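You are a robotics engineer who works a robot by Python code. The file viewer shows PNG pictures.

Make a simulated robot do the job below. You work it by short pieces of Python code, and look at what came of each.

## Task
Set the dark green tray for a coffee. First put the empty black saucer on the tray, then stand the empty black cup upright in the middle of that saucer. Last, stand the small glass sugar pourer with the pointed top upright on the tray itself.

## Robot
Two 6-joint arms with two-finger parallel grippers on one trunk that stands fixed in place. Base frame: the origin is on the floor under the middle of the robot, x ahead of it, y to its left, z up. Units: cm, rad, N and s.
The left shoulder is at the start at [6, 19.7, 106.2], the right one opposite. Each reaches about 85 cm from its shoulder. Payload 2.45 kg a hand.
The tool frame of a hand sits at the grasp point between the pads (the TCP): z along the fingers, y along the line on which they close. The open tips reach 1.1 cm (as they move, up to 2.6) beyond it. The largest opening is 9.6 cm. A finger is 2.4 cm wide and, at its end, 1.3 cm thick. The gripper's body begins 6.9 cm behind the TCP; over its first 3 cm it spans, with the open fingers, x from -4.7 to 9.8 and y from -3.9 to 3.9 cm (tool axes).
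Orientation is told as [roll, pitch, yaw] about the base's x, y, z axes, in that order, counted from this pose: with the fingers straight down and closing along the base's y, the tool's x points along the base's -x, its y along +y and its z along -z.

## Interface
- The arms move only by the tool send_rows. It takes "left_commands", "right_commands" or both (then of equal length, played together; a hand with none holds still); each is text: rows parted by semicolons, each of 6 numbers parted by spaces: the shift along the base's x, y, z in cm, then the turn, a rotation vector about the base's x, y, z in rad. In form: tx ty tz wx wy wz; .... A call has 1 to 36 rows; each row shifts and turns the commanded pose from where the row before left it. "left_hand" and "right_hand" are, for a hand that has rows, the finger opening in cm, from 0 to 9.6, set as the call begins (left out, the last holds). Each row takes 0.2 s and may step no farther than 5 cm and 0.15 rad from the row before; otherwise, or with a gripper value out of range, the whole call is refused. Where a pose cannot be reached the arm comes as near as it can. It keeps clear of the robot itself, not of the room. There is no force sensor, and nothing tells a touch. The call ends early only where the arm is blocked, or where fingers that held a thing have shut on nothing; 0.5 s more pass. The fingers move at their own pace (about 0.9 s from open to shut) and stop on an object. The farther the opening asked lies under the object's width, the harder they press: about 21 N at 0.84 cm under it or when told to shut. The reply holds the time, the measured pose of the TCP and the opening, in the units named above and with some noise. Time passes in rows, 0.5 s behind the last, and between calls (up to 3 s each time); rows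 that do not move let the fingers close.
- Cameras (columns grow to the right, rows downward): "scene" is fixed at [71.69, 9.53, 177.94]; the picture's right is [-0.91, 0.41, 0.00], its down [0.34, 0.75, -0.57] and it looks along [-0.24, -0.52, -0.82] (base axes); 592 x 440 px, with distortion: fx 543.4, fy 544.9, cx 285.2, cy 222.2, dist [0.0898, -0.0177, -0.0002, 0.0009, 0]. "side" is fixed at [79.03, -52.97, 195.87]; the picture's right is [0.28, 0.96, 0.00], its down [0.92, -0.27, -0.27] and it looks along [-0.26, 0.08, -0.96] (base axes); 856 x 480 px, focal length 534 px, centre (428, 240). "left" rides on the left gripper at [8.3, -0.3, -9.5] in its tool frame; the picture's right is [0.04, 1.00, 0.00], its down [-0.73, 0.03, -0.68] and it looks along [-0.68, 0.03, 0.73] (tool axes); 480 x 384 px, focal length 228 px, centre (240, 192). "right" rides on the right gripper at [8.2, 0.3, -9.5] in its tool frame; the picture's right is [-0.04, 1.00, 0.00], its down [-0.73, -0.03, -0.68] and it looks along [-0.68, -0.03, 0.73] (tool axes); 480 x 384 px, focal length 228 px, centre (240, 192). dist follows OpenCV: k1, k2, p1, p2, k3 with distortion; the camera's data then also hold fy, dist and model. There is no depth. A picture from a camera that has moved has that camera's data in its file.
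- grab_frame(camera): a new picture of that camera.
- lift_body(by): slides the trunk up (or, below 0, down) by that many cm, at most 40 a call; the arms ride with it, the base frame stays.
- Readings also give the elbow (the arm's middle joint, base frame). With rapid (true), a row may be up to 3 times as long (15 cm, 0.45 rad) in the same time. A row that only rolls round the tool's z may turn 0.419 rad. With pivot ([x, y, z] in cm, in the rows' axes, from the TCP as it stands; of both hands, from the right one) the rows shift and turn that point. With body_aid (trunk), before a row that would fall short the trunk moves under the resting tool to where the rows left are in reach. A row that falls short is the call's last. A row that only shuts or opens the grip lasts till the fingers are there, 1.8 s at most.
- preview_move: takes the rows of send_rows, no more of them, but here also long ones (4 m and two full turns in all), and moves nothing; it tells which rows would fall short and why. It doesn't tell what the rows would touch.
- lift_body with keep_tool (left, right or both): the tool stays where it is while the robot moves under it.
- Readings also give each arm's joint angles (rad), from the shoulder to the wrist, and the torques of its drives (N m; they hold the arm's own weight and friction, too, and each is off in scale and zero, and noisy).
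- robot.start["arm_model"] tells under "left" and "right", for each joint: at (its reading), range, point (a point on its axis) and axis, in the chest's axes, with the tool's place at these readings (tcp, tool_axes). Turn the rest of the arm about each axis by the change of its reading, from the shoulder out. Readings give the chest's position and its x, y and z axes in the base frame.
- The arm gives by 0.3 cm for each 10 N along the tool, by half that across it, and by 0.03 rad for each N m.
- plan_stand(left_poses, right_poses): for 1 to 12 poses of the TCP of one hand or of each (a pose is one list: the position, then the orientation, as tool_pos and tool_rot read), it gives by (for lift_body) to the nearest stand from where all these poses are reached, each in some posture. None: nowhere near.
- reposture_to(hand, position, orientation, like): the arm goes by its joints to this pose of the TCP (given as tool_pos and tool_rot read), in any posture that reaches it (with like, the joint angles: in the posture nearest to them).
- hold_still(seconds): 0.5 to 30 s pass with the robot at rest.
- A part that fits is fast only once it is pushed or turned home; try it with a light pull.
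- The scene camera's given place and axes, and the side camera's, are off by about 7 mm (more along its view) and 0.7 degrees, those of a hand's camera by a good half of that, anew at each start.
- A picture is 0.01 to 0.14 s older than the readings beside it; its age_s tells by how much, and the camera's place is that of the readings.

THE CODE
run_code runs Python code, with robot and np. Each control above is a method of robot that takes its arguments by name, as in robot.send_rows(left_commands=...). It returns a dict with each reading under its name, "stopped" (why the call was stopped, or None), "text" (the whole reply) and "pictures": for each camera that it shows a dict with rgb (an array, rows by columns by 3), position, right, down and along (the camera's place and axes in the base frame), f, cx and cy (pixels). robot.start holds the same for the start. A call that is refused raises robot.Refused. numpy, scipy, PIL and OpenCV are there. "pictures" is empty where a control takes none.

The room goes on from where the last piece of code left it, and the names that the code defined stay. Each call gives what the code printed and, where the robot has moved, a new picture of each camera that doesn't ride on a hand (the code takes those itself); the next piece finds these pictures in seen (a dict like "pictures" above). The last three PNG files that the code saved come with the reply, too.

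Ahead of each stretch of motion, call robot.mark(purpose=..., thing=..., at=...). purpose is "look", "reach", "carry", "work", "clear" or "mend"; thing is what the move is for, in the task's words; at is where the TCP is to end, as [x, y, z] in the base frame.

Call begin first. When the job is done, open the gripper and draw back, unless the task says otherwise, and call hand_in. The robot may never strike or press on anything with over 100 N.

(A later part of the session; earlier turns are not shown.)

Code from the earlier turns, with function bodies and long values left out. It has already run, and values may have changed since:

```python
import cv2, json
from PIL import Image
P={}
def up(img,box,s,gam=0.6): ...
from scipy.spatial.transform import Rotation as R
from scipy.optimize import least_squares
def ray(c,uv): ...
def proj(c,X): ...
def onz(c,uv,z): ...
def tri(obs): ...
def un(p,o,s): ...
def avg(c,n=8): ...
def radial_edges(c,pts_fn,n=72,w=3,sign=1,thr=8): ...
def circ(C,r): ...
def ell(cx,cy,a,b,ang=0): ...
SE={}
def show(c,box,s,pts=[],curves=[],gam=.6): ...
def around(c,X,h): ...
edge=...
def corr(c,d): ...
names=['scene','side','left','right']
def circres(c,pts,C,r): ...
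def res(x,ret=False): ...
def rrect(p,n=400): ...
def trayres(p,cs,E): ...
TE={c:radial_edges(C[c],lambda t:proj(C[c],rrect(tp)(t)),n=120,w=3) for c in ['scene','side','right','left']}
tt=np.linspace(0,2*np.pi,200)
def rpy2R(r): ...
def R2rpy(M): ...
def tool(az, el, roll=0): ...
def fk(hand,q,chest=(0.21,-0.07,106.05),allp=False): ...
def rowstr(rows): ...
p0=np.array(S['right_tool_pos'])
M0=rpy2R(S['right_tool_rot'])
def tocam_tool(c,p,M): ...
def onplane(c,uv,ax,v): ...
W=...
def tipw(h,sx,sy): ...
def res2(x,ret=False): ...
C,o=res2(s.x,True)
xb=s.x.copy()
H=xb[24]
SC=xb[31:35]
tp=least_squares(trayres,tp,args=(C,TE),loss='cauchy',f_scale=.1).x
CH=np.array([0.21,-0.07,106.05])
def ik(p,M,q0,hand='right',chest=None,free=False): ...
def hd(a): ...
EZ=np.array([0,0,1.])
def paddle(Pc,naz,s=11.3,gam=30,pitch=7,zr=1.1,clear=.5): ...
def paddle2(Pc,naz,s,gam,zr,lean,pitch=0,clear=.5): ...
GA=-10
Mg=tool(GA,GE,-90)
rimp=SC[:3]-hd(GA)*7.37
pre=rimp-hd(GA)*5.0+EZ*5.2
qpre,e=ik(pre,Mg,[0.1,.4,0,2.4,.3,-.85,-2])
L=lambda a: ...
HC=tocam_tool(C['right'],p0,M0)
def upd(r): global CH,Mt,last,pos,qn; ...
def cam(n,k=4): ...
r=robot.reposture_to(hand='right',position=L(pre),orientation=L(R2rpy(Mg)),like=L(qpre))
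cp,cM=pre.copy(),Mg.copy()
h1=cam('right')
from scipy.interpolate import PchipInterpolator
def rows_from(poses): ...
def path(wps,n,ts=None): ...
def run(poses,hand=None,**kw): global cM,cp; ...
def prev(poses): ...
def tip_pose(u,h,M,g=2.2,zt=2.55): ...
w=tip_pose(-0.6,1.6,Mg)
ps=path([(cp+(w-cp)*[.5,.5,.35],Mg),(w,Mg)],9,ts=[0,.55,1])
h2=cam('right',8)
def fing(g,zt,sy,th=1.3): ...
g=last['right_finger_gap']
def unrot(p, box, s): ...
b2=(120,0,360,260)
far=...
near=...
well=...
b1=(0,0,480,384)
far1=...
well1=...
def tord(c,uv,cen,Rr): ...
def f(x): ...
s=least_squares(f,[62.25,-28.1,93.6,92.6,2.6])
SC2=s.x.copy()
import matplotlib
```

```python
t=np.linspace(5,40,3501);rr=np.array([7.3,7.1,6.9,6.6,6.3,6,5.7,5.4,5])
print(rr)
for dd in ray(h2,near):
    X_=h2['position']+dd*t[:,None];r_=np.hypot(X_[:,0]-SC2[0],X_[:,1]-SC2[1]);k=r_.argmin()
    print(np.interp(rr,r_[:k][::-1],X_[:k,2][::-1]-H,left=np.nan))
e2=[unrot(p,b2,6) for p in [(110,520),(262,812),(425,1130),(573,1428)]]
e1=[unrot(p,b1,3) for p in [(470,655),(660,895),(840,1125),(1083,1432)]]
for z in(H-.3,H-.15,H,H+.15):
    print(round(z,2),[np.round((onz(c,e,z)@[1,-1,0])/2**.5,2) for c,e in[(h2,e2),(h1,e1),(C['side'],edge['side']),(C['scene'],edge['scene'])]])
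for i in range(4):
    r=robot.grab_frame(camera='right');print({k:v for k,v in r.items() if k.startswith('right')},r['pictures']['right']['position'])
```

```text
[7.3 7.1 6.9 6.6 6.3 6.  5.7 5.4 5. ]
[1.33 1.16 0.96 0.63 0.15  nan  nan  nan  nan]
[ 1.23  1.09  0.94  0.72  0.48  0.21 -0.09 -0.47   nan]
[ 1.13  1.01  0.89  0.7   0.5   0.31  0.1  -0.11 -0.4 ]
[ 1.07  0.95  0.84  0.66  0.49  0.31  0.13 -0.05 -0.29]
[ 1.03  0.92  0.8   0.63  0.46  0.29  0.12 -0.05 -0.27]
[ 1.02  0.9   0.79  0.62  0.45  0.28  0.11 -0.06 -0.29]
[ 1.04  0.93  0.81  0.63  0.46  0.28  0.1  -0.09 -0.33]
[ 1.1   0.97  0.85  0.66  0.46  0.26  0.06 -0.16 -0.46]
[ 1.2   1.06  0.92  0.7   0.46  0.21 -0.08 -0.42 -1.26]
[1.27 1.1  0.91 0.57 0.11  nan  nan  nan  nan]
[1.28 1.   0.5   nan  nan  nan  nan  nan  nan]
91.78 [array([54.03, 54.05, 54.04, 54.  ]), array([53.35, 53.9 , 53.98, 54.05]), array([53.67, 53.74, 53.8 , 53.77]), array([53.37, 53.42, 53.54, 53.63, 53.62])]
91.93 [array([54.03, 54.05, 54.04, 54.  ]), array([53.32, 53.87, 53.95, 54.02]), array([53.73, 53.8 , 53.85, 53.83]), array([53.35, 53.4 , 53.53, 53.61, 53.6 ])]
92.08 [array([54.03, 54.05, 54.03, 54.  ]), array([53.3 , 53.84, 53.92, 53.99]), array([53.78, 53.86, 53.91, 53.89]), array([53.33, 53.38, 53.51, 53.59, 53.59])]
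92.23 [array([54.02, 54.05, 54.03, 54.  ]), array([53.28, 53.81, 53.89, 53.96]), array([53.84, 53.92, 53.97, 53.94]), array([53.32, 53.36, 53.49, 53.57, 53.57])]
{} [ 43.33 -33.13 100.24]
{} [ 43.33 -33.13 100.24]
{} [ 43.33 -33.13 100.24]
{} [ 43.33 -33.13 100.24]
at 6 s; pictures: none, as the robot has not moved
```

```python
def carry(c,Cold,Cnew):
    A0=np.stack([Cold[k] for k in('right','down','along')],1);A=np.stack([c[k] for k in('right','down','along')],1);Q=A@A0.T
    o=dict(c);o['position']=c['position']+Q@(Cnew['position']-Cold['position'])
    for k in('right','down','along'):o[k]=Q@Cnew[k]
    return o
Cold=dict(C['right'])
tips2=[(np.array([1.2,1.1,0]),unrot((722,820),b2,6)),(np.array([1.2,-1.1,0]),unrot((716,602),b2,6)),(np.array([-1.2,-1.1,0]),unrot((528,620),b2,6)),(np.array([-1.2,1.1,0]),unrot((535,817),b2,6))]
def tord2(c,uv,cen,Rr):
    dd=ray(c,uv);Q=circ(cen,Rr)(np.linspace(0,2*np.pi,1440))-c['position']
    D=np.linalg.norm(np.cross(dd[:,None],Q[None]),axis=2).min(1)
    ins=np.linalg.norm(onz(c,uv,cen[2])-cen,axis=1)<Rr
    return np.where(ins,-D,D)*c['f']/np.linalg.norm(cen-c['position'])
def res3(x,ret=False):
    y=x[-12:];cs,o=res2(x[:-12],True)
    sc=x[31:35];tr,wz,wr,zt,eo,wz2=y[:6];h=x[24];e0,e1_=x[35:37]
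    for n in names:
        sub=SE[n][::max(1,len(SE[n])//18)]
        o['sc'+n]=(tord2(cs[n],sub,sc[:3],sc[3]-tr)-tr*cs[n]['f']/np.linalg.norm(sc[:3]-cs[n]['position']))/.6
    for n in W:o['w'+n]=circres(cs[n],W[n],[sc[0],sc[1],wz],wr)/.7
    a=carry(h1,Cold,cs['right']);b=carry(h2,Cold,cs['right']);a['position']=a['position']+y[6:9];b['position']=b['position']+y[9:12]
    o['pp']=y[6:]/.03
    for nm,c,F,Wl,E in[('1',a,far1,well1,e1[1:]),('2',b,far,well,e2)]:
        o['f'+nm]=(tord2(c,F,sc[:3],sc[3]-tr)-tr*c['f']/np.linalg.norm(sc[:3]-c['position']))/.6
        o['w'+nm]=circres(c,Wl,[sc[0],sc[1],wz],wr)/.6
        q=proj(c,[[e0+(e1_-e0)*k,-50+40*k,h] for k in(.55,1)]);tg=(q[1]-q[0])/np.linalg.norm(q[1]-q[0]);dd=np.array(E)-q[0]
        o['e'+nm]=(dd[:,0]*tg[1]-dd[:,1]*tg[0])/2.
    hc=tocam_tool(cs['right'],p0,M0)
    o['t2']=np.array([proj(hc,X_+[0,0,zt])[0]-u for X_,u in tips2]).ravel()/.7
    o['pri']=np.array([(tr-.17)/.04,(zt-2.56)/.05,eo,wz2])
    if ret:return cs,o,a,b
    return np.concatenate(list(o.values()))
s=least_squares(res3,np.r_[xb,.17,92.5,2.65,2.55,0,0,np.zeros(6)],loss='soft_l1',x_scale='jac',max_nfev=40)
C3,o,a,b=res3(s.x,True)
for k in o: print(k,o[k] if len(o[k])<16 else np.std(o[k]))
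print(s.x[24:37],s.x[-12:]);cov=np.linalg.inv(s.jac.T@s.jac);print(np.sqrt(np.diag(cov))[24:37]);x3=s.x.copy()
def ortho(c,z,xr,yr,px=.1):
    xs,ys=np.meshgrid(np.arange(*xr,px),np.arange(*yr,px));u=proj(c,np.c_[xs.ravel(),ys.ravel(),np.full(xs.size,z)]).astype(np.float32)
    return cv2.remap(c['rgb'].astype(np.float32),u[:,0].reshape(xs.shape),u[:,1].reshape(xs.shape),cv2.INTER_CUBIC)
ims=[ortho(c,s.x[24],(44,76),(-38,-4),.07) for c in(a,b,C3['side'],C3['scene'],C3['right'],C3['left'])]
ims=[(i/np.percentile(i,85)*200).clip(0,255).astype(np.uint8) for i in ims]
Image.fromarray(np.vstack([np.hstack(ims[:3]),np.hstack(ims[3:])])).save('a.png')
```

```text
prscene [-0.05  0.75 -0.84  0.36 -0.05 -0.48]
flscene [ 0.23  0.1  -0.92 -0.49  1.44  0.97  0.77 -0.13 -0.81 -0.51]
scscene 0.18276897575233778
tbscene 0.39925078949977905
edscene [2.24 2.2  1.99 1.9  3.06]
prside [-0.55 -0.15 -0.83 -0.79  0.44 -0.23]
flside 1.2279637265329848
scside 0.8572565464252855
tbside 0.3455358958808117
edside [-0.04 -0.06  0.42  0.9 ]
prleft [-0.6   1.28  1.37  0.18 -1.25  0.58]
flleft 0.9613616829529841
scleft [-0.04 -0.05 -0.21  0.19  0.22 -1.65 -1.32 -0.49  0.22  0.21 -0.58]
tbleft []
edleft [0.18 0.27 0.36]
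prright [-0.61  0.04  1.26  1.15 -0.92  1.56]
flright 0.9781816451922041
scright 1.3190094342421073
tbright [-0.33  1.36  0.19 -0.1   0.23 -0.42  0.02 -1.07  0.09  0.97]
edright [ 0.38 -0.14 -0.97]
ftscene [ 0.65  0.39  0.83  0.38  0.97 -0.42]
ftright [ 0.68  0.13  0.34 -0.6  -1.05 -0.08 -0.71  0.2 ]
ftleft [ 0.01 -0.73 -0.86  0.51  0.17 -0.07  0.06  0.39]
wright [-0.26 -0.25 -0.52 -0.62 -0.65 -0.29  0.01  0.16]
wscene [0.2  0.38 0.46 0.53 0.23 0.27 0.89]
pp [-0.59 -2.44 -0.57  0.04  0.71  1.18]
f1 [-0.23  0.95 -0.53 -1.6  -1.42 -0.32  0.77 -0.56  0.19]
w1 [-0.15  0.83  1.63  1.3   0.43  0.52  0.07 -0.62 -0.54 -0.66]
e1 [ 0.16 -0.69 -2.19]
f2 [-0.78 -0.9  -0.05  0.86  1.24  1.03  0.36 -0.03  0.09 -0.3  -0.4   0.21 -0.51 -0.05  0.34]
w2 [ 0.06  0.14 -0.26 -0.32 -0.05 -0.2  -0.53 -0.15  0.28  0.56  0.68  0.47 -1.41 -0.74]
e2 [-0.04 -0.48 -0.78 -0.71]
t2 [-0.39  0.08  0.31  0.2   0.53 -0.34 -0.53  0.05]
pri [-3.75 -0.1   0.   -0.  ]
[ 91.95  57.39  -3.47  31.26  32.32 -12.43  43.53  62.42 -27.95  93.75   7.4   26.15  66.27] [ 0.02 92.48  2.68  2.55  0.   -0.   -0.02 -0.07 -0.02  0.    0.02  0.04]
[0.1  0.18 0.12 0.07 0.07 0.1  0.06 0.08 0.05 0.06 0.02 0.14 0.15]
at 6 s; pictures: a.png
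```

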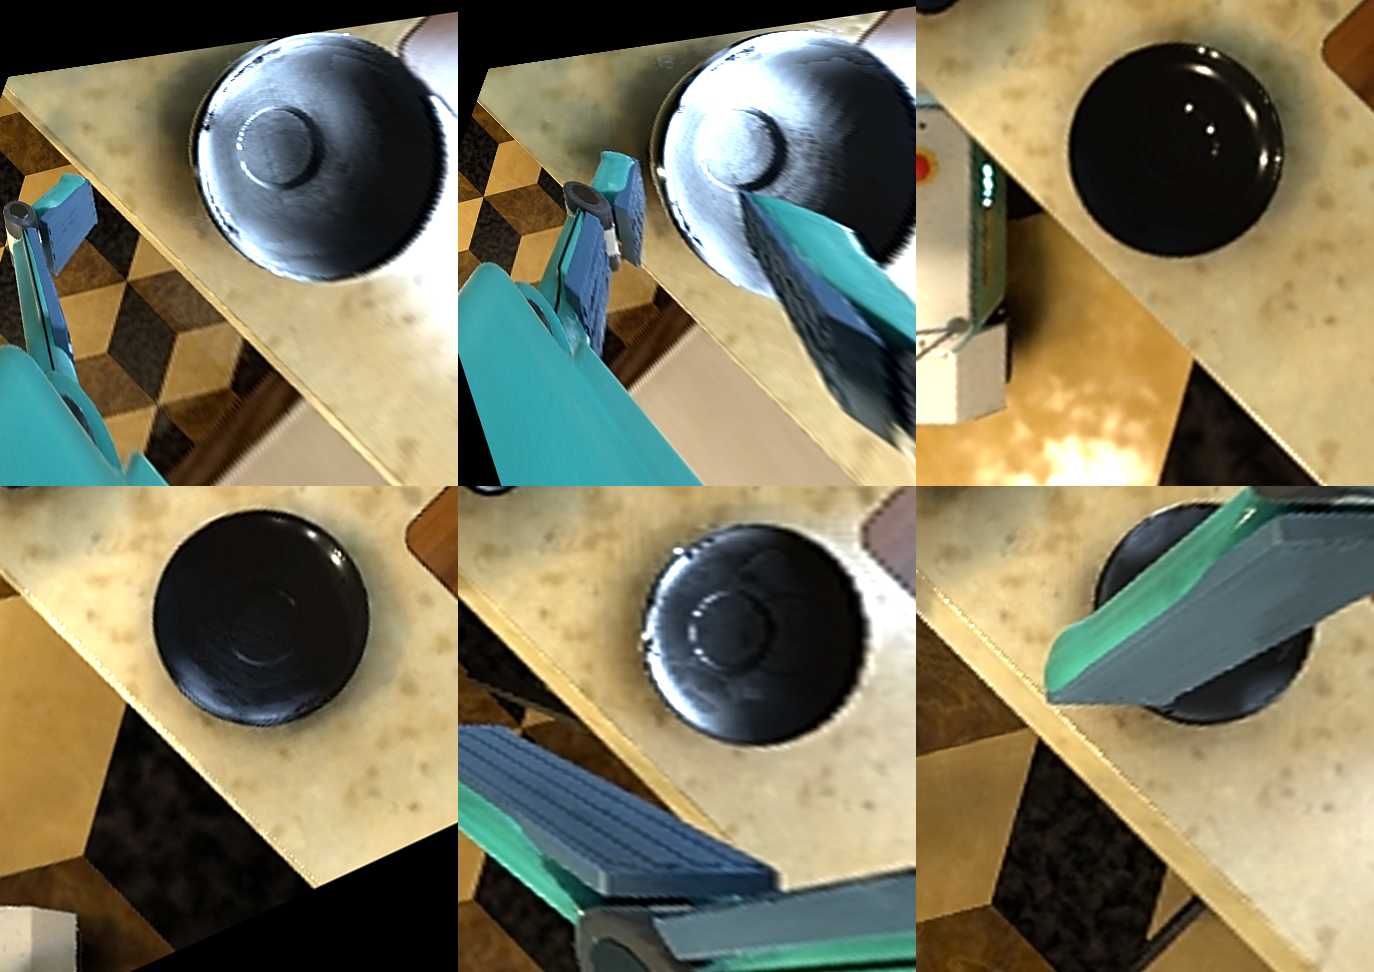

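```python
def hp(i):
    g=np.log(i[...,2]+8)+np.log(i[...,1]+8);return cv2.GaussianBlur(g,(0,0),2)-cv2.GaussianBlur(g,(0,0),7)
for nm,c in[('h1',a),('h2',b),('r0',C3['right']),('l0',C3['left'])]:
  for xr,yr in[((48.5,54),(-36,-30)),((66,74),(-19,-12))]:
    if nm in('h1','h2') and xr[0]<50: yr=(-33.5,-29);xr=(49.5,54.5)
    for ref in('side','scene'):
      zs=np.arange(91.2,92.7,.05);sc_=[]
      for z in zs:
        A=hp(ortho(c,z,xr,yr))[5:-5,5:-5];B=hp(ortho(C3[ref],z,xr,yr))[5:-5,5:-5];sc_.append(np.corrcoef(A.ravel(),B.ravel())[0,1])
      print(nm,xr,ref,round(zs[np.argmax(sc_)],2),round(max(sc_),2))
SC=x3[31:35].copy()
for dd in ray(b,near)[[1,3,5,7]]:
    X_=b['position']+dd*t[:,None];r_=np.hypot(X_[:,0]-SC[0],X_[:,1]-SC[1]);k=r_.argmin()
    print(np.interp(rr,r_[:k][::-1],X_[:k,2][::-1],left=np.nan))
print('lower pad tip',pos+Mt@[0,1.1,2.55],'back',pos+Mt@[0,2.4,2.55],pos+Mt@[0,2.35,2.2])
```

```text
h1 (49.5, 54.5) side 91.8 0.91
h1 (49.5, 54.5) scene 91.8 0.9
h1 (66, 74) side 91.9 0.33
code19:3: RuntimeWarning: invalid value encountered in log
  g=np.log(i[...,2]+8)+np.log(i[...,1]+8);return cv2.GaussianBlur(g,(0,0),2)-cv2.GaussianBlur(g,(0,0),7)
h1 (66, 74) scene 91.2 nan
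h2 (49.5, 54.5) side 91.75 0.92
h2 (49.5, 54.5) scene 91.8 0.88
h2 (66, 74) side 91.9 0.1
h2 (66, 74) scene 91.2 nan
r0 (48.5, 54) side 91.7 0.97
r0 (48.5, 54) scene 91.7 0.98
r0 (66, 74) side 91.75 0.94
r0 (66, 74) scene 91.2 nan
l0 (48.5, 54) side 91.8 0.99
l0 (48.5, 54) scene 91.8 0.99
l0 (66, 74) side 91.85 0.96
l0 (66, 74) scene 91.2 nan
[93.37 93.22 93.08 92.85 92.6  92.33 92.02 91.61   nan]
[93.22 93.11 92.99 92.81 92.64 92.46 92.28 92.1  91.86]
[93.18 93.07 92.95 92.78 92.61 92.44 92.27 92.1  91.87]
[93.27 93.15 93.02 92.83 92.64 92.44 92.24 92.03 91.73]
lower pad tip [ 54.54 -26.76  93.49] back [ 53.89 -26.64  92.37] [ 53.62 -26.59  92.59]
at 6 s; pictures: none, as the robot has not moved
```

```python
C=C3;H=91.8;HC=tocam_tool(C['right'],p0,M0)
rimp=SC[:3]-hd(GA)*7.4
Mg=tool(GA,39,-90)
w1=tip_pose(0.1,1.15,Mg);w2=tip_pose(0.9,1.02,Mg)
ps=path([(w1,Mg),(w2,Mg)],8,ts=[0,.6,1]);prev(ps);run(ps)
print('lower pad tip',pos+Mt@[0,1.1,2.55],'back',pos+Mt@[0,2.4,2.55],pos+Mt@[0,2.35,2.2])
h3=cam('right',8);g=last['right_finger_gap']
Image.fromarray(np.rot90(show(h3,(120,0,360,260),6,curves=[proj(h3,circ(SC[:3],SC[3])(tt)),proj(h3,circ([*SC[:2],92.48],2.68)(tt))]+[proj(HC,fing(g,2.55,sy)) for sy in(1,-1)]),-1)).save('a.png')
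```

```text
every row is in reach
stopped None pos [ 54.87 -26.63  95.28] rot [-0.894, -0.003, 1.398] gap 2.2 
 q [ 0.08  0.43  0.    2.3   0.49 -0.62 -2.21] tau [-3.87, -11.07, -0.1, -3.57, -0.28, -0.76, -0.01] chest [  0.22  -0.07 106.05]
 err [ 0.12 -0.04  0.  ] [ 0.13 -0.25  0.1 ]
lower pad tip [ 56.15 -26.85  92.83] back [ 55.35 -26.7   91.81] [ 55.11 -26.66  92.07]
at 8 s; pictures: scene, side, a.png
```

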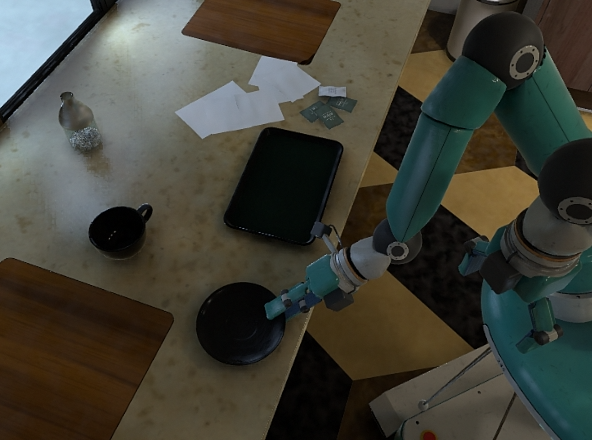

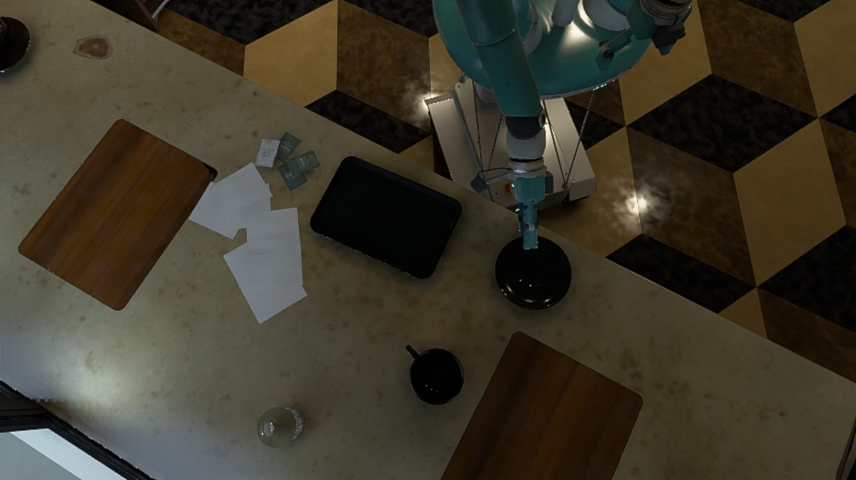

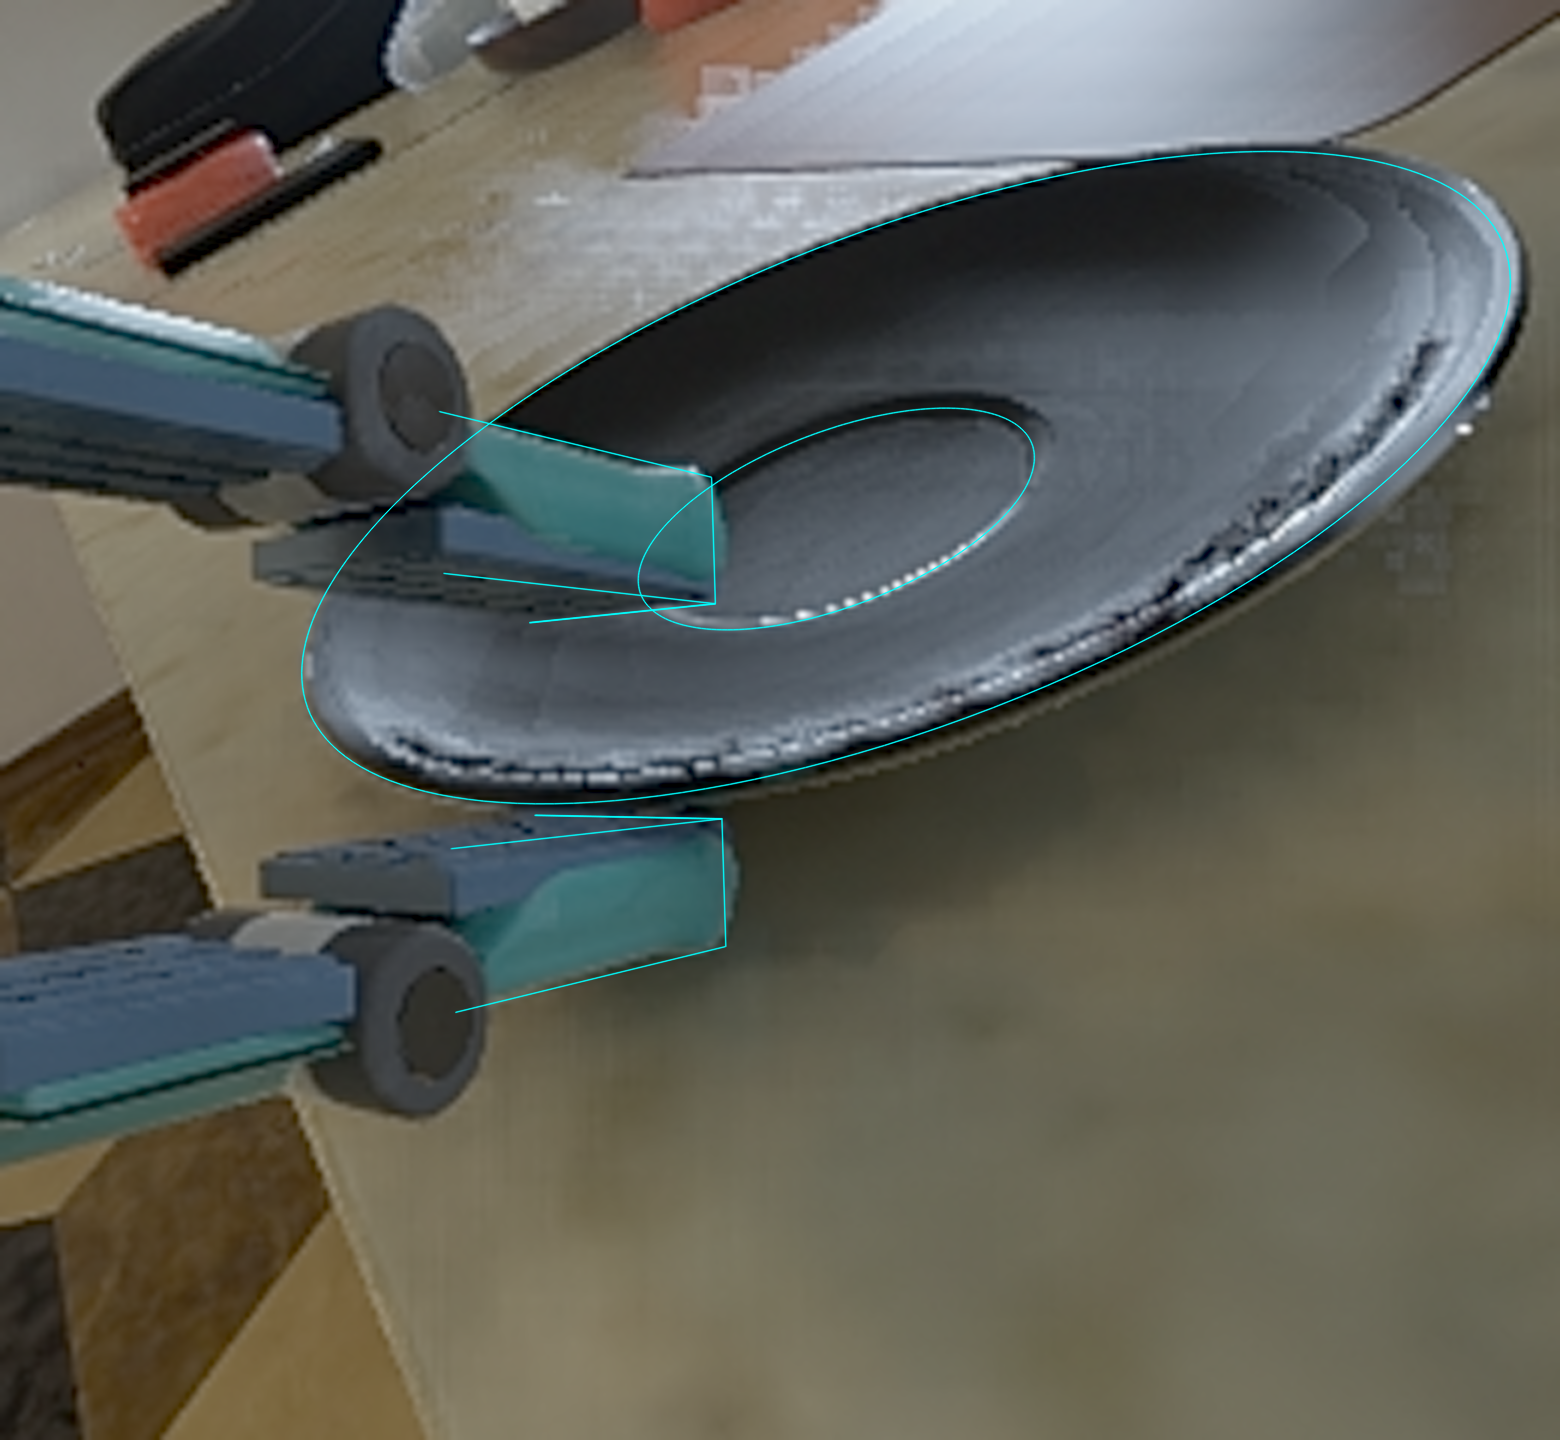

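```python
run(path([(cp+Mg[:,2]*.25-EZ*.05,Mg)],2))
print('lower pad tip',pos+Mt@[0,1.1,2.55])
run([(cp,cM)],hand=0)
h4=cam('right',8);g=last['right_finger_gap']
Image.fromarray(np.rot90(show(h4,(100,0,340,260),6,curves=[proj(h4,circ(SC[:3],SC[3])(tt))]),-1)).save('a.png')
```

```text
stopped None pos [ 54.89 -26.63  95.24] rot [-0.896, -0.003, 1.398] gap 2.2 
 q [ 0.08  0.43  0.    2.3   0.49 -0.62 -2.21] tau [-3.12, -9.81, -0.08, -3.89, -0.22, -0.63, -0.03] chest [  0.18  -0.06 106.05]
 err [-0.05 -0.    0.17] [ 0.11 -0.36  0.1 ]
lower pad tip [ 56.18 -26.85  92.79]
stopped None pos [ 54.9  -26.63  95.06] rot [-0.894, -0.003, 1.398] gap 0.65 
 q [ 0.09  0.43  0.    2.3   0.49 -0.62 -2.21] tau [-3.92, -11.71, -0.08, -4.41, -0.49, -0.93, 0.0] chest [  0.23  -0.07 106.04]
 err [-0.04 -0.   -0.01] [ 0.13 -0.25  0.1 ]
at 10 s; pictures: scene, side, a.png
```

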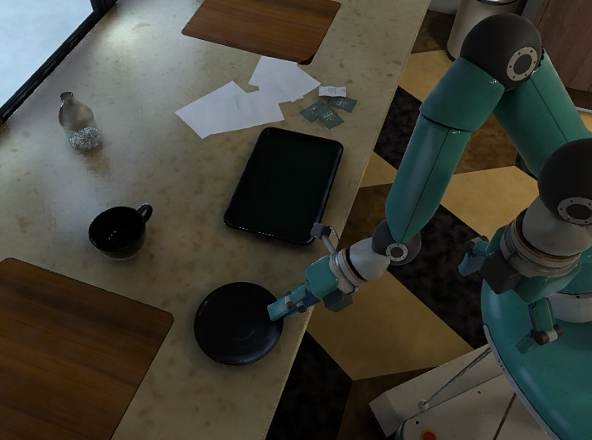

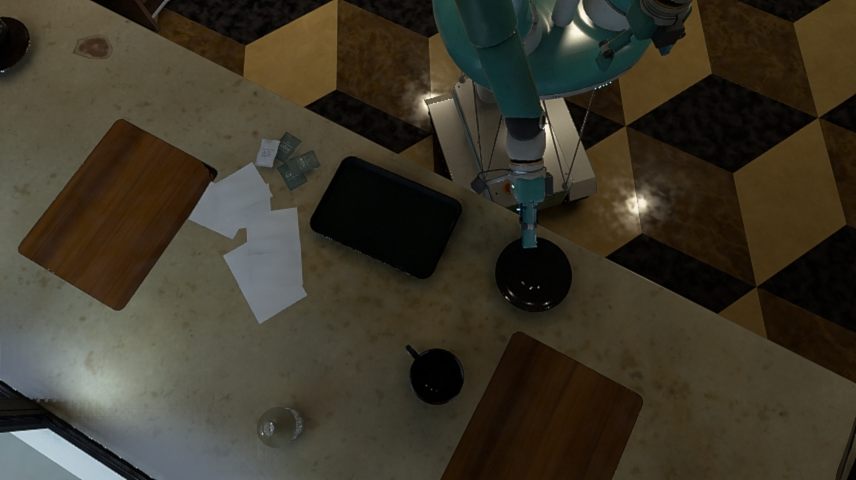

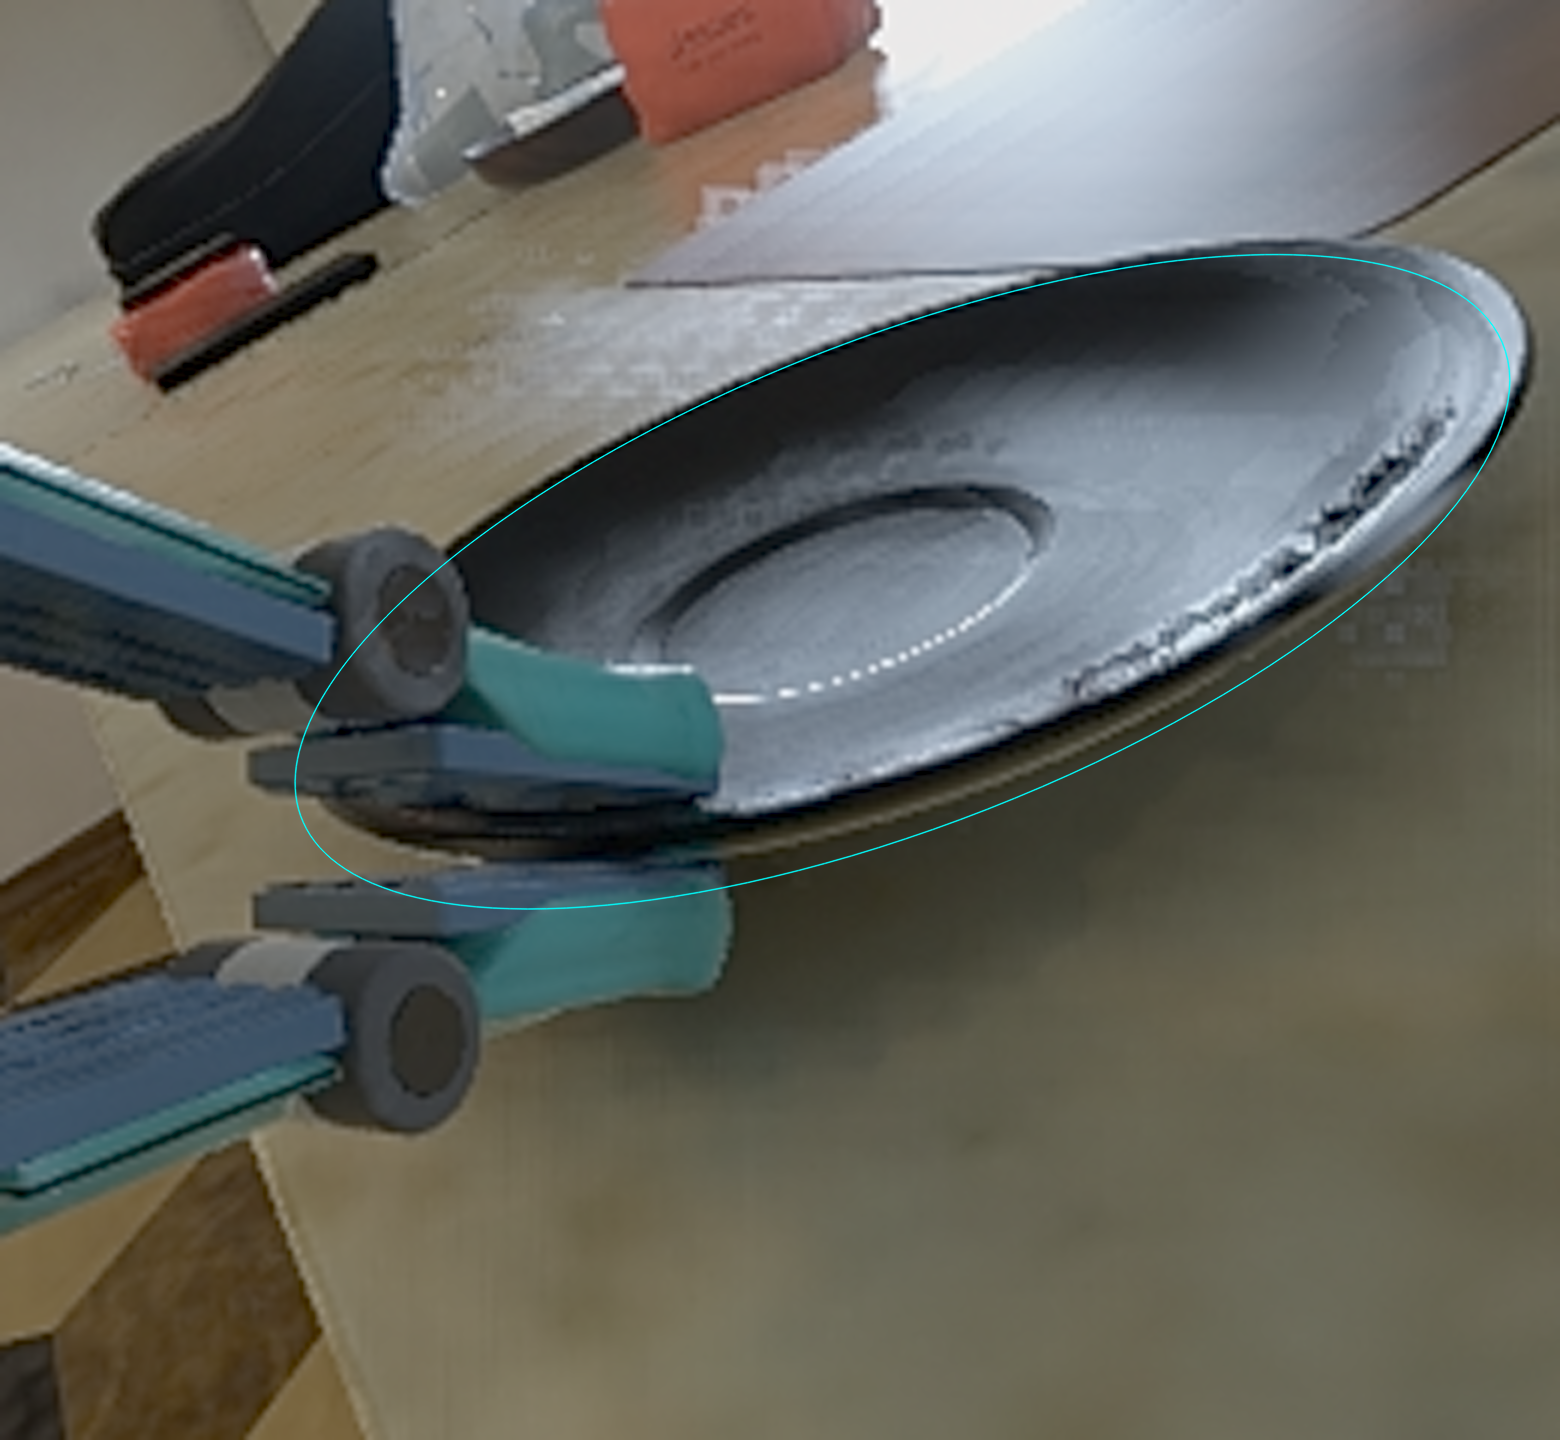

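```python
b4=(100,0,340,260)
def circ3(cen,n,r):
    n=np.array(n)/np.linalg.norm(n);a_=np.cross(n,[.8,.1,.59]);a_/=np.linalg.norm(a_);b_=np.cross(n,a_)
    return lambda t:cen+r*(np.cos(t)[:,None]*a_+np.sin(t)[:,None]*b_)
def cres(c,pts,fn):
    q=proj(c,fn(np.linspace(0,2*np.pi,721)))
    D=np.linalg.norm(pts[:,None]-(q[:-1]+q[1:])[None]/2,axis=2);i=D.argmin(1)
    tg=q[i+1]-q[i];tg/=np.linalg.norm(tg,axis=1,keepdims=True);d_=pts-q[i]
    return d_[:,0]*tg[:,1]-d_[:,1]*tg[:,0]
def nrm(x):return R.from_euler('xz',[-x[3],x[4]]).apply([0,-1,0])*[1,1,-1]
def fit_saucer(rim,wl):
    def f(x):
        n=nrm(x);return np.r_[cres(HC,rim,circ3(x[:3],n,7.4)),cres(HC,wl,circ3(x[:3]-1.27*n,n,2.68))]
    s=least_squares(f,[0,-4.4,7.5,.6,0]);n=nrm(s.x);t_=np.array([0,0,1.])-n*n[2];t_/=np.linalg.norm(t_)
    print('centre',s.x[:3],'n',n,'deg',np.degrees(s.x[3:]),'near rim',s.x[:3]-7.4*t_,'rms',np.std(s.fun));return s.x[:3],n
rim4=np.array([unrot(p,b4,6) for p in [(450,548),(550,482),(700,398),(850,333),(1000,284),(1150,250),(1280,238),(1400,243),(1480,274),(1528,335),(1522,400),(322,800)]])
wl4=np.array([unrot(p,b4,6) for p in [(740,698),(787,693),(885,663),(960,627),(1020,575),(1048,520),(1010,495),(950,494),(850,516),(750,560),(680,610),(652,650)]])
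fit_saucer(rim4,wl4)
robot.mark(purpose='carry',thing='empty black saucer',at=L(cp+EZ*2.5))
run(path([(cp+EZ*2.5,tool(GA,36,-90))],5))
h5=cam('right',8)
Image.fromarray(np.rot90(show(h5,b4,6,pts=np.vstack([rim4,wl4])),-1)).save('a.png')
```

```text
centre [ 0.08 -4.31  6.97] n [ 0.   -0.8  -0.61] deg [37.33  0.03] near rim [0.08 0.17 1.08] rms 0.5793586804427826
stopped None pos [ 54.94 -26.61  97.52] rot [-0.938, 0.003, 1.397] gap 0.61 
 q [ 0.06  0.38  0.    2.31  0.5  -0.63 -2.22] tau [-4.5, -11.9, -0.09, -4.66, -0.74, -1.33, 0.04] chest [  0.24  -0.08 106.05]
 err [-0.    0.02 -0.05] [-0.12  0.28  0.04]
at 11 s; pictures: scene, side, a.png
```

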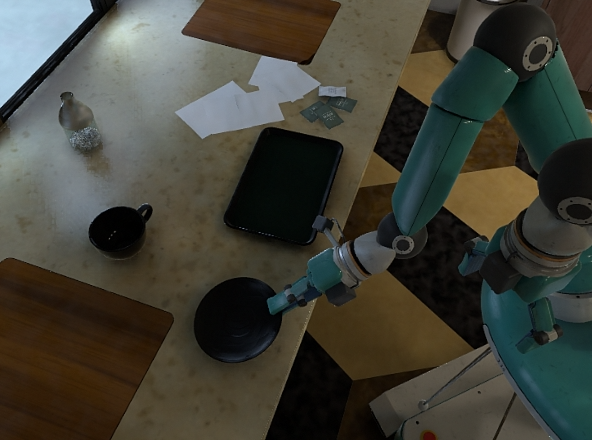

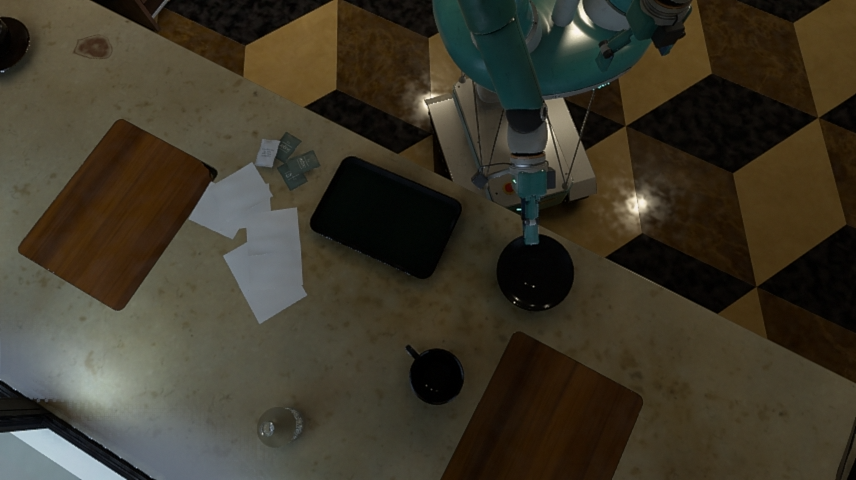

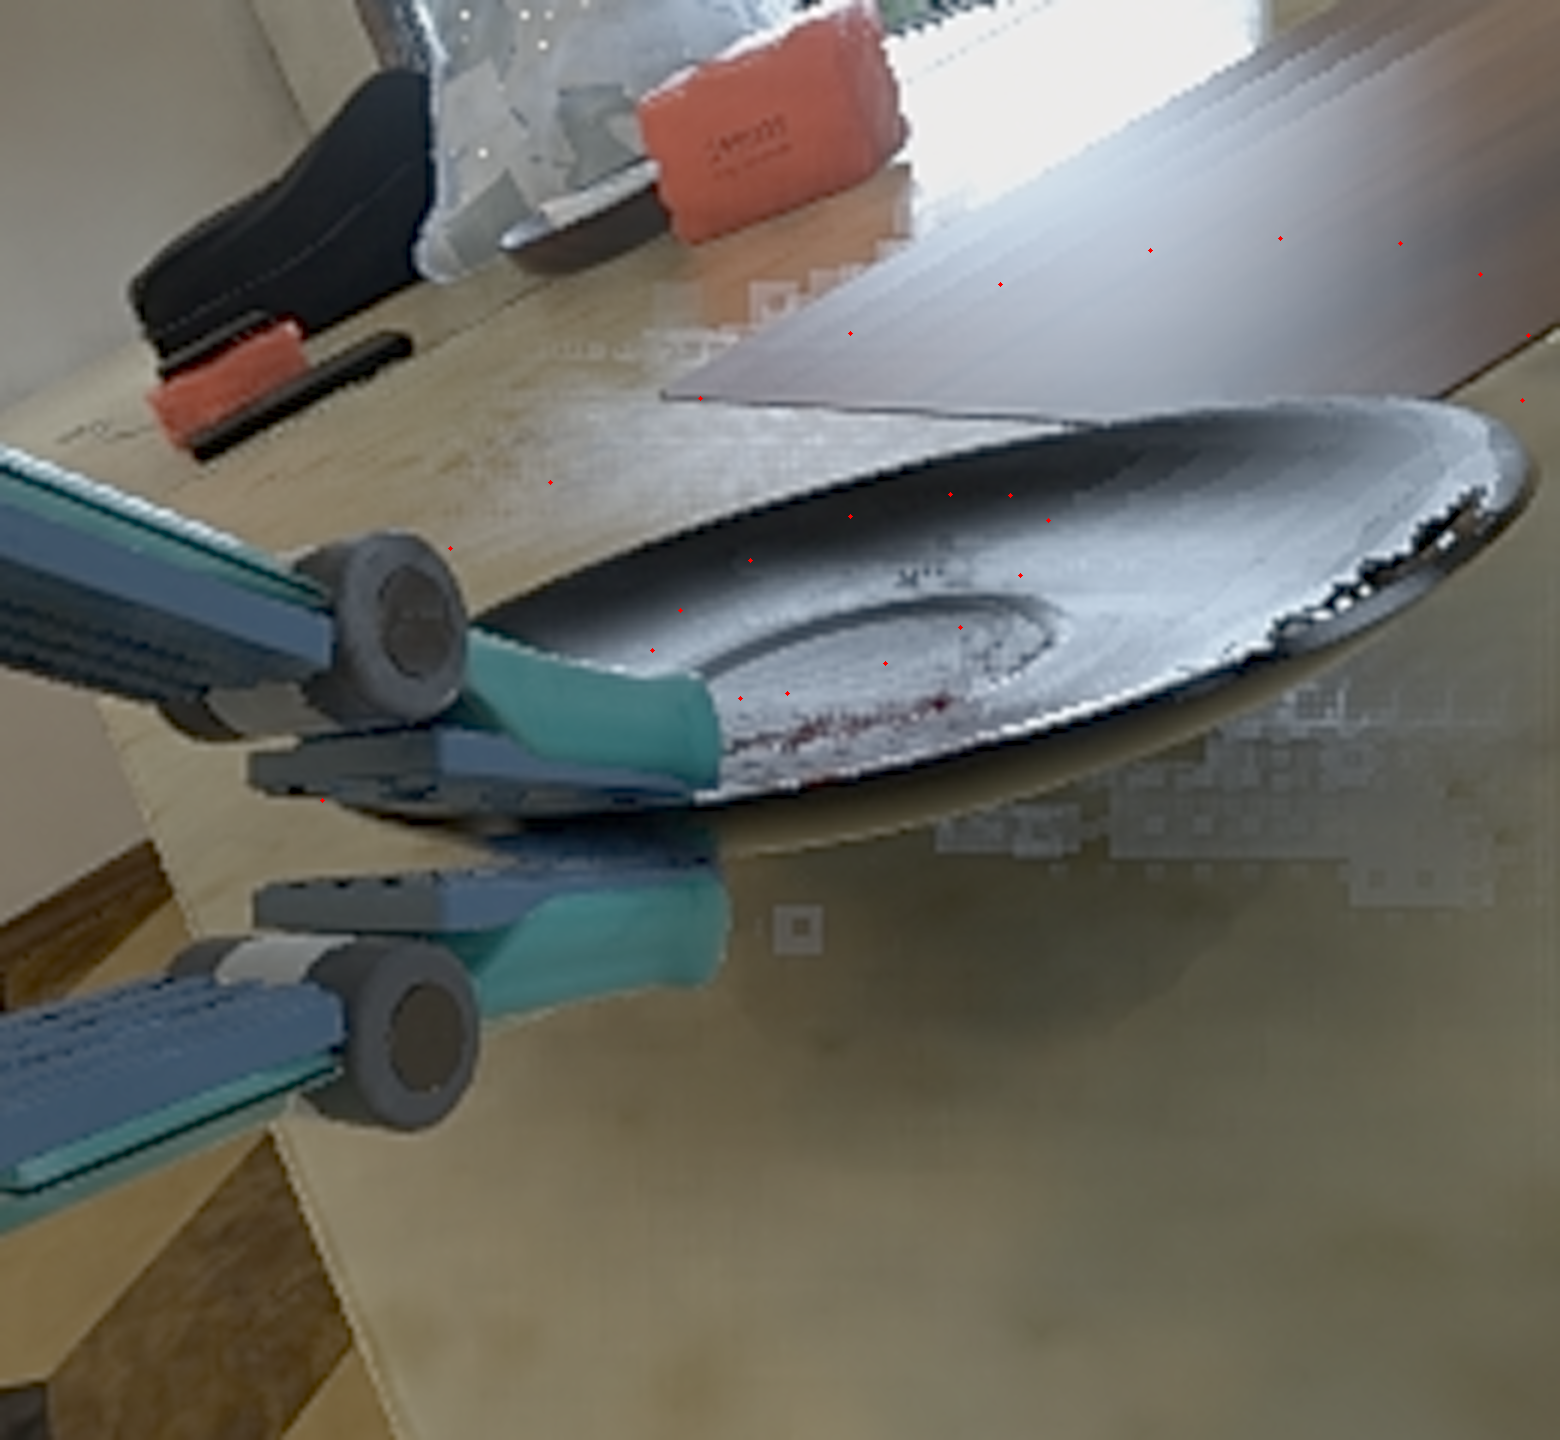

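```python
rim5=np.array([unrot(p,b4,6) for p in [(470,615),(560,578),(700,528),(850,481),(1000,444),(1150,415),(1280,399),(1380,397),(1470,411),(1520,442),(1535,475),(335,808)]])
wl5=np.array([unrot(p,b4,6) for p in [(700,672),(780,640),(860,615),(950,602),(1020,603),(1058,628),(1030,660)]])
sc_t,sn_t=fit_saucer(rim5,wl5)
def sauc_report(p,M):
    c=p+M@sc_t;n=M@sn_t
    print('centre',c,'tilt',np.degrees(np.arccos(n[2])).round(1),'lowest above counter',[round(circ3(c-dz*n,n,r_)(tt)[:,2].min()-H,2) for dz,r_ in[(0.2,7.4),(1.2,6),(1.6,4.5),(1.95,3.3)]])
sauc_report(pos,Mt)
h5b=cam('right',8)
Image.fromarray(np.rot90(show(h5b,b4,5,pts=np.vstack([rim5,wl5])),-1)).save('a.png')
```

```text
centre [ 0.14 -3.31  7.8 ] n [-0.12 -0.98 -0.13] deg [ 7.23 -7.01] near rim [ 0.25 -2.39  0.46] rms 5.317946644905407
centre [ 63.04 -28.18  95.58] tilt 29.8 lowest above counter [np.float64(-0.07), np.float64(-0.24), np.float64(0.16), np.float64(0.45)]
at 11 s; pictures: a.png
```

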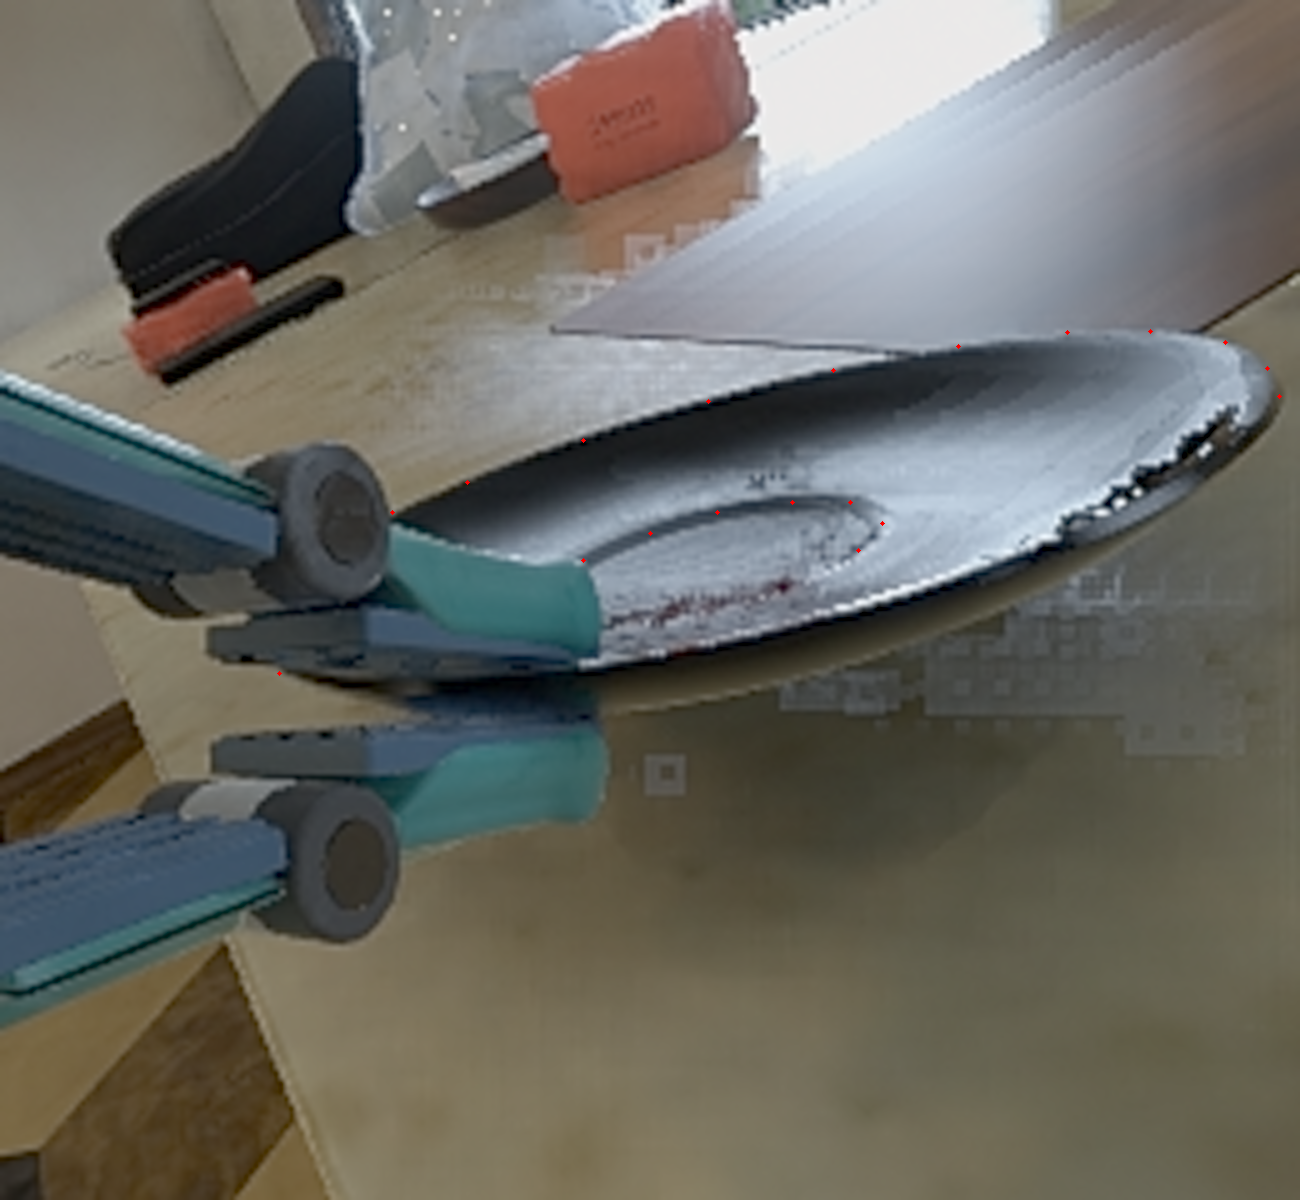

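```python
def fit_saucer(rim,wl):
    def f(x):
        n=nrm(x);return np.r_[cres(HC,rim,circ3(x[:3],n,7.4)),cres(HC,wl,circ3(x[:3]-1.27*n,n,2.68))]
    s=min([least_squares(f,[0,-7.4*np.sin(g_),1+7.4*np.cos(g_),g_,0]) for g_ in np.radians([20,24,28,32,36])],key=lambda s:s.cost)
    n=nrm(s.x);t_=np.array([0,0,1.])-n*n[2];t_/=np.linalg.norm(t_)
    print('centre',s.x[:3],'n',n,'deg',np.degrees(s.x[3:]),'near rim',s.x[:3]-7.4*t_,'rms',np.std(s.fun));return s.x[:3],n
sc_t,sn_t=fit_saucer(rim5,wl5);sauc_report(pos,Mt)
```

```text
centre [ 0.04 -3.36  7.42] n [ 0.01 -0.9  -0.44] deg [26.36  0.62] near rim [-0.   -0.07  0.79] rms 0.4325898476177228
centre [ 62.78 -28.03  95.84] tilt 9.9 lowest above counter [np.float64(2.57), np.float64(1.83), np.float64(1.69), np.float64(1.55)]
at 11 s; pictures: none, as the robot has not moved
```

```python
Xc,e=tri([(C['scene'],un((308,676),(40,60),4)),(C['side'],un((788,983),(240,130),4)),(C['left'],un((141,845),(0,0),3.5))]);print('cup rim',Xc,e)
Xp,e=tri([(C['scene'],un((107,146),(40,60),4)),(C['side'],un((110,1195),(240,130),4)),(C['right'],un((248,1085),(0,0),3.5))]);print('pourer top',Xp,e)
tp=least_squares(trayres,tp,args=(C,TE),loss='cauchy',f_scale=.1).x;print('tray',tp)
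print('model check',fk('right',qn,CH)[0]-pos)
for gam in(26.4,29):
 for gap in(.8,1.3):
  for s_ in(11,11.5,12):
    out=[]
    for lean,pitch in((0,0),(4,0),(8,0),(0,4),(4,4)):
      ok=[]
      for naz in range(68,82,1):
        p,M=paddle2(Xp-gap*hd(naz),naz,s_,gam,.8,lean,pitch);q,e=ik(p,M,[.8,1.1,0,.6,-.3,-.4,-3],free=True)
        if e<.02 and q[6]>-2.95 and q[3]>.34 and q[5]<0: ok.append(naz)
      out.append((min(ok),max(ok)) if ok else None)
    print(gam,gap,s_,out)
```

```text
cup rim [ 76.03 -51.65  97.7 ] [array([ 0.5, -0.2]), array([-0.6,  0.1]), array([0.8, 0.2])]
pourer top [ 76.43 -80.25 104.55] [array([ 0. , -0.2]), array([-0.3, -0.1]), array([ 0.4, -0.2])]
tray [ 42.97 -52.39  93.33  13.54   9.     2.4    0.85]
model check [ 0.11 -0.    0.14]
26.4 0.8 11 [None, None, None, (75, 75), None]
26.4 0.8 11.5 [(76, 76), (74, 75), (73, 74), (76, 76), (74, 75)]
26.4 0.8 12 [(76, 77), (75, 77), (74, 76), (76, 78), (75, 77)]
26.4 1.3 11 [None, None, None, None, None]
26.4 1.3 11.5 [(75, 75), (74, 74), (73, 73), (75, 75), (74, 74)]
26.4 1.3 12 [(76, 76), (74, 76), (73, 75), (76, 77), (74, 76)]
29 0.8 11 [None, None, None, None, None]
29 0.8 11.5 [None, (76, 76), (75, 75), (77, 77), (76, 76)]
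29 0.8 12 [(78, 78), (77, 77), (76, 76), (78, 79), (77, 77)]
29 1.3 11 [None, None, None, None, None]
29 1.3 11.5 [None, None, None, None, None]
29 1.3 12 [(77, 77), (76, 76), (75, 75), (77, 77), (76, 76)]
at 11 s; pictures: none, as the robot has not moved
```

```python
def pad3(Pc,naz,s_,lean,pitch,clear=.5,gap=0):
    # pose of the TCP from the measured seat of the saucer in the grip
    n=hd(naz);t_=hd(naz-90)
    cen=np.r_[Pc[:2],H+7.4+clear]-(3.1+gap)*n-(s_-7.4)*t_
    tt_=np.array([0,0,1.])-sn_t*sn_t[2];tt_/=np.linalg.norm(tt_)
    Q=R.from_rotvec(n*np.radians(pitch)).as_matrix()
    M=Q@np.stack([t_,n,np.cross(t_,n)],1)@np.stack([tt_,sn_t,np.cross(tt_,sn_t)],1).T
    p=cen-M@sc_t
    c=np.r_[Pc[:2],H+2]-(3.1+gap)*n;Q=R.from_rotvec(t_*np.radians(lean)).as_matrix()
    return c+Q@(p-c),Q@M
for dz in(0,-4,-6):
  for pitch in(0,4,7,10):
    for lean in(0,4):
      def f(x):
        p,M=pad3(Xp,x[0],x[1],lean,pitch,gap=1.0);w=p-22.16*M[:,2];ch=CH+[0,0,dz]
        q,e=ik(p,M,[.8,1.1,0,.6,-.3,-.4,-3],chest=ch,free=True);f.q=q
        return [np.linalg.norm(w-(ch+[5.97,-19.72,.15]))-62.15,(q[6]+2.9)*3]
      s=least_squares(f,[75,11.6],diff_step=1e-4);print(dz,pitch,lean,s.x,f.q)
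```

```text
0 0 0 [75.46 11.51] [ 0.85  1.22  0.    0.41 -0.51 -0.33 -2.9 ]
0 0 4 [74.09 11.35] [ 0.84  1.21  0.    0.41 -0.44 -0.28 -2.9 ]
0 4 0 [74.95 11.23] [ 0.83  1.19  0.    0.41 -0.54 -0.24 -2.9 ]
0 4 4 [73.5  11.17] [ 0.82  1.18  0.    0.41 -0.47 -0.19 -2.9 ]
0 7 0 [74.45 11.14] [ 0.82  1.17  0.    0.41 -0.56 -0.16 -2.9 ]
0 7 4 [72.94 11.15] [ 0.81  1.16  0.    0.41 -0.49 -0.12 -2.9 ]
0 10 0 [73.85 11.14] [ 0.81  1.15  0.    0.41 -0.58 -0.09 -2.9 ]
0 10 4 [72.29 11.24] [ 0.8   1.14  0.    0.41 -0.52 -0.05 -2.9 ]
-4 0 0 [74.93 11.02] [ 0.82  1.16  0.    0.41 -0.5  -0.26 -2.9 ]
-4 0 4 [73.7  10.96] [ 0.81  1.15  0.    0.41 -0.44 -0.22 -2.9 ]
-4 4 0 [74.31 10.87] [ 0.81  1.13  0.    0.41 -0.54 -0.17 -2.9 ]
-4 4 4 [73.   10.91] [ 0.8   1.12  0.    0.41 -0.47 -0.12 -2.9 ]
-4 7 0 [73.72 10.88] [ 0.8   1.11  0.    0.41 -0.56 -0.1  -2.9 ]
-4 7 4 [72.36 10.99] [ 0.79  1.1   0.    0.41 -0.49 -0.05 -2.9 ]
-4 10 0 [73.03 10.99] [ 0.78  1.09  0.    0.41 -0.58 -0.02 -2.9 ]
-4 10 4 [86.76 87.07] [ 2.25  0.96  0.    0.61 -1.58 -1.71 -1.9 ]
-6 0 0 [74.64 10.89] [ 0.81  1.13  0.    0.41 -0.5  -0.23 -2.9 ]
-6 0 4 [73.48 10.88] [ 0.8   1.12  0.    0.41 -0.44 -0.18 -2.9 ]
-6 4 0 [73.96 10.81] [ 0.8   1.1   0.    0.41 -0.53 -0.13 -2.9 ]
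-6 4 4 [72.72 10.89] [ 0.79  1.09  0.    0.41 -0.47 -0.09 -2.9 ]
-6 7 0 [73.33 10.87] [ 0.78  1.08  0.    0.41 -0.56 -0.06 -2.9 ]
-6 7 4 [72.05 11.02] [ 0.78  1.07  0.    0.41 -0.49 -0.02 -2.9 ]
-6 10 0 [72.83 11.15] [ 0.77  1.05  0.    0.43  0.19  0.   -3.67]
-6 10 4 [71.28 11.25] [ 0.77  1.05  0.    0.41 -0.52  0.06 -2.9 ]
at 11 s; pictures: none, as the robot has not moved
```

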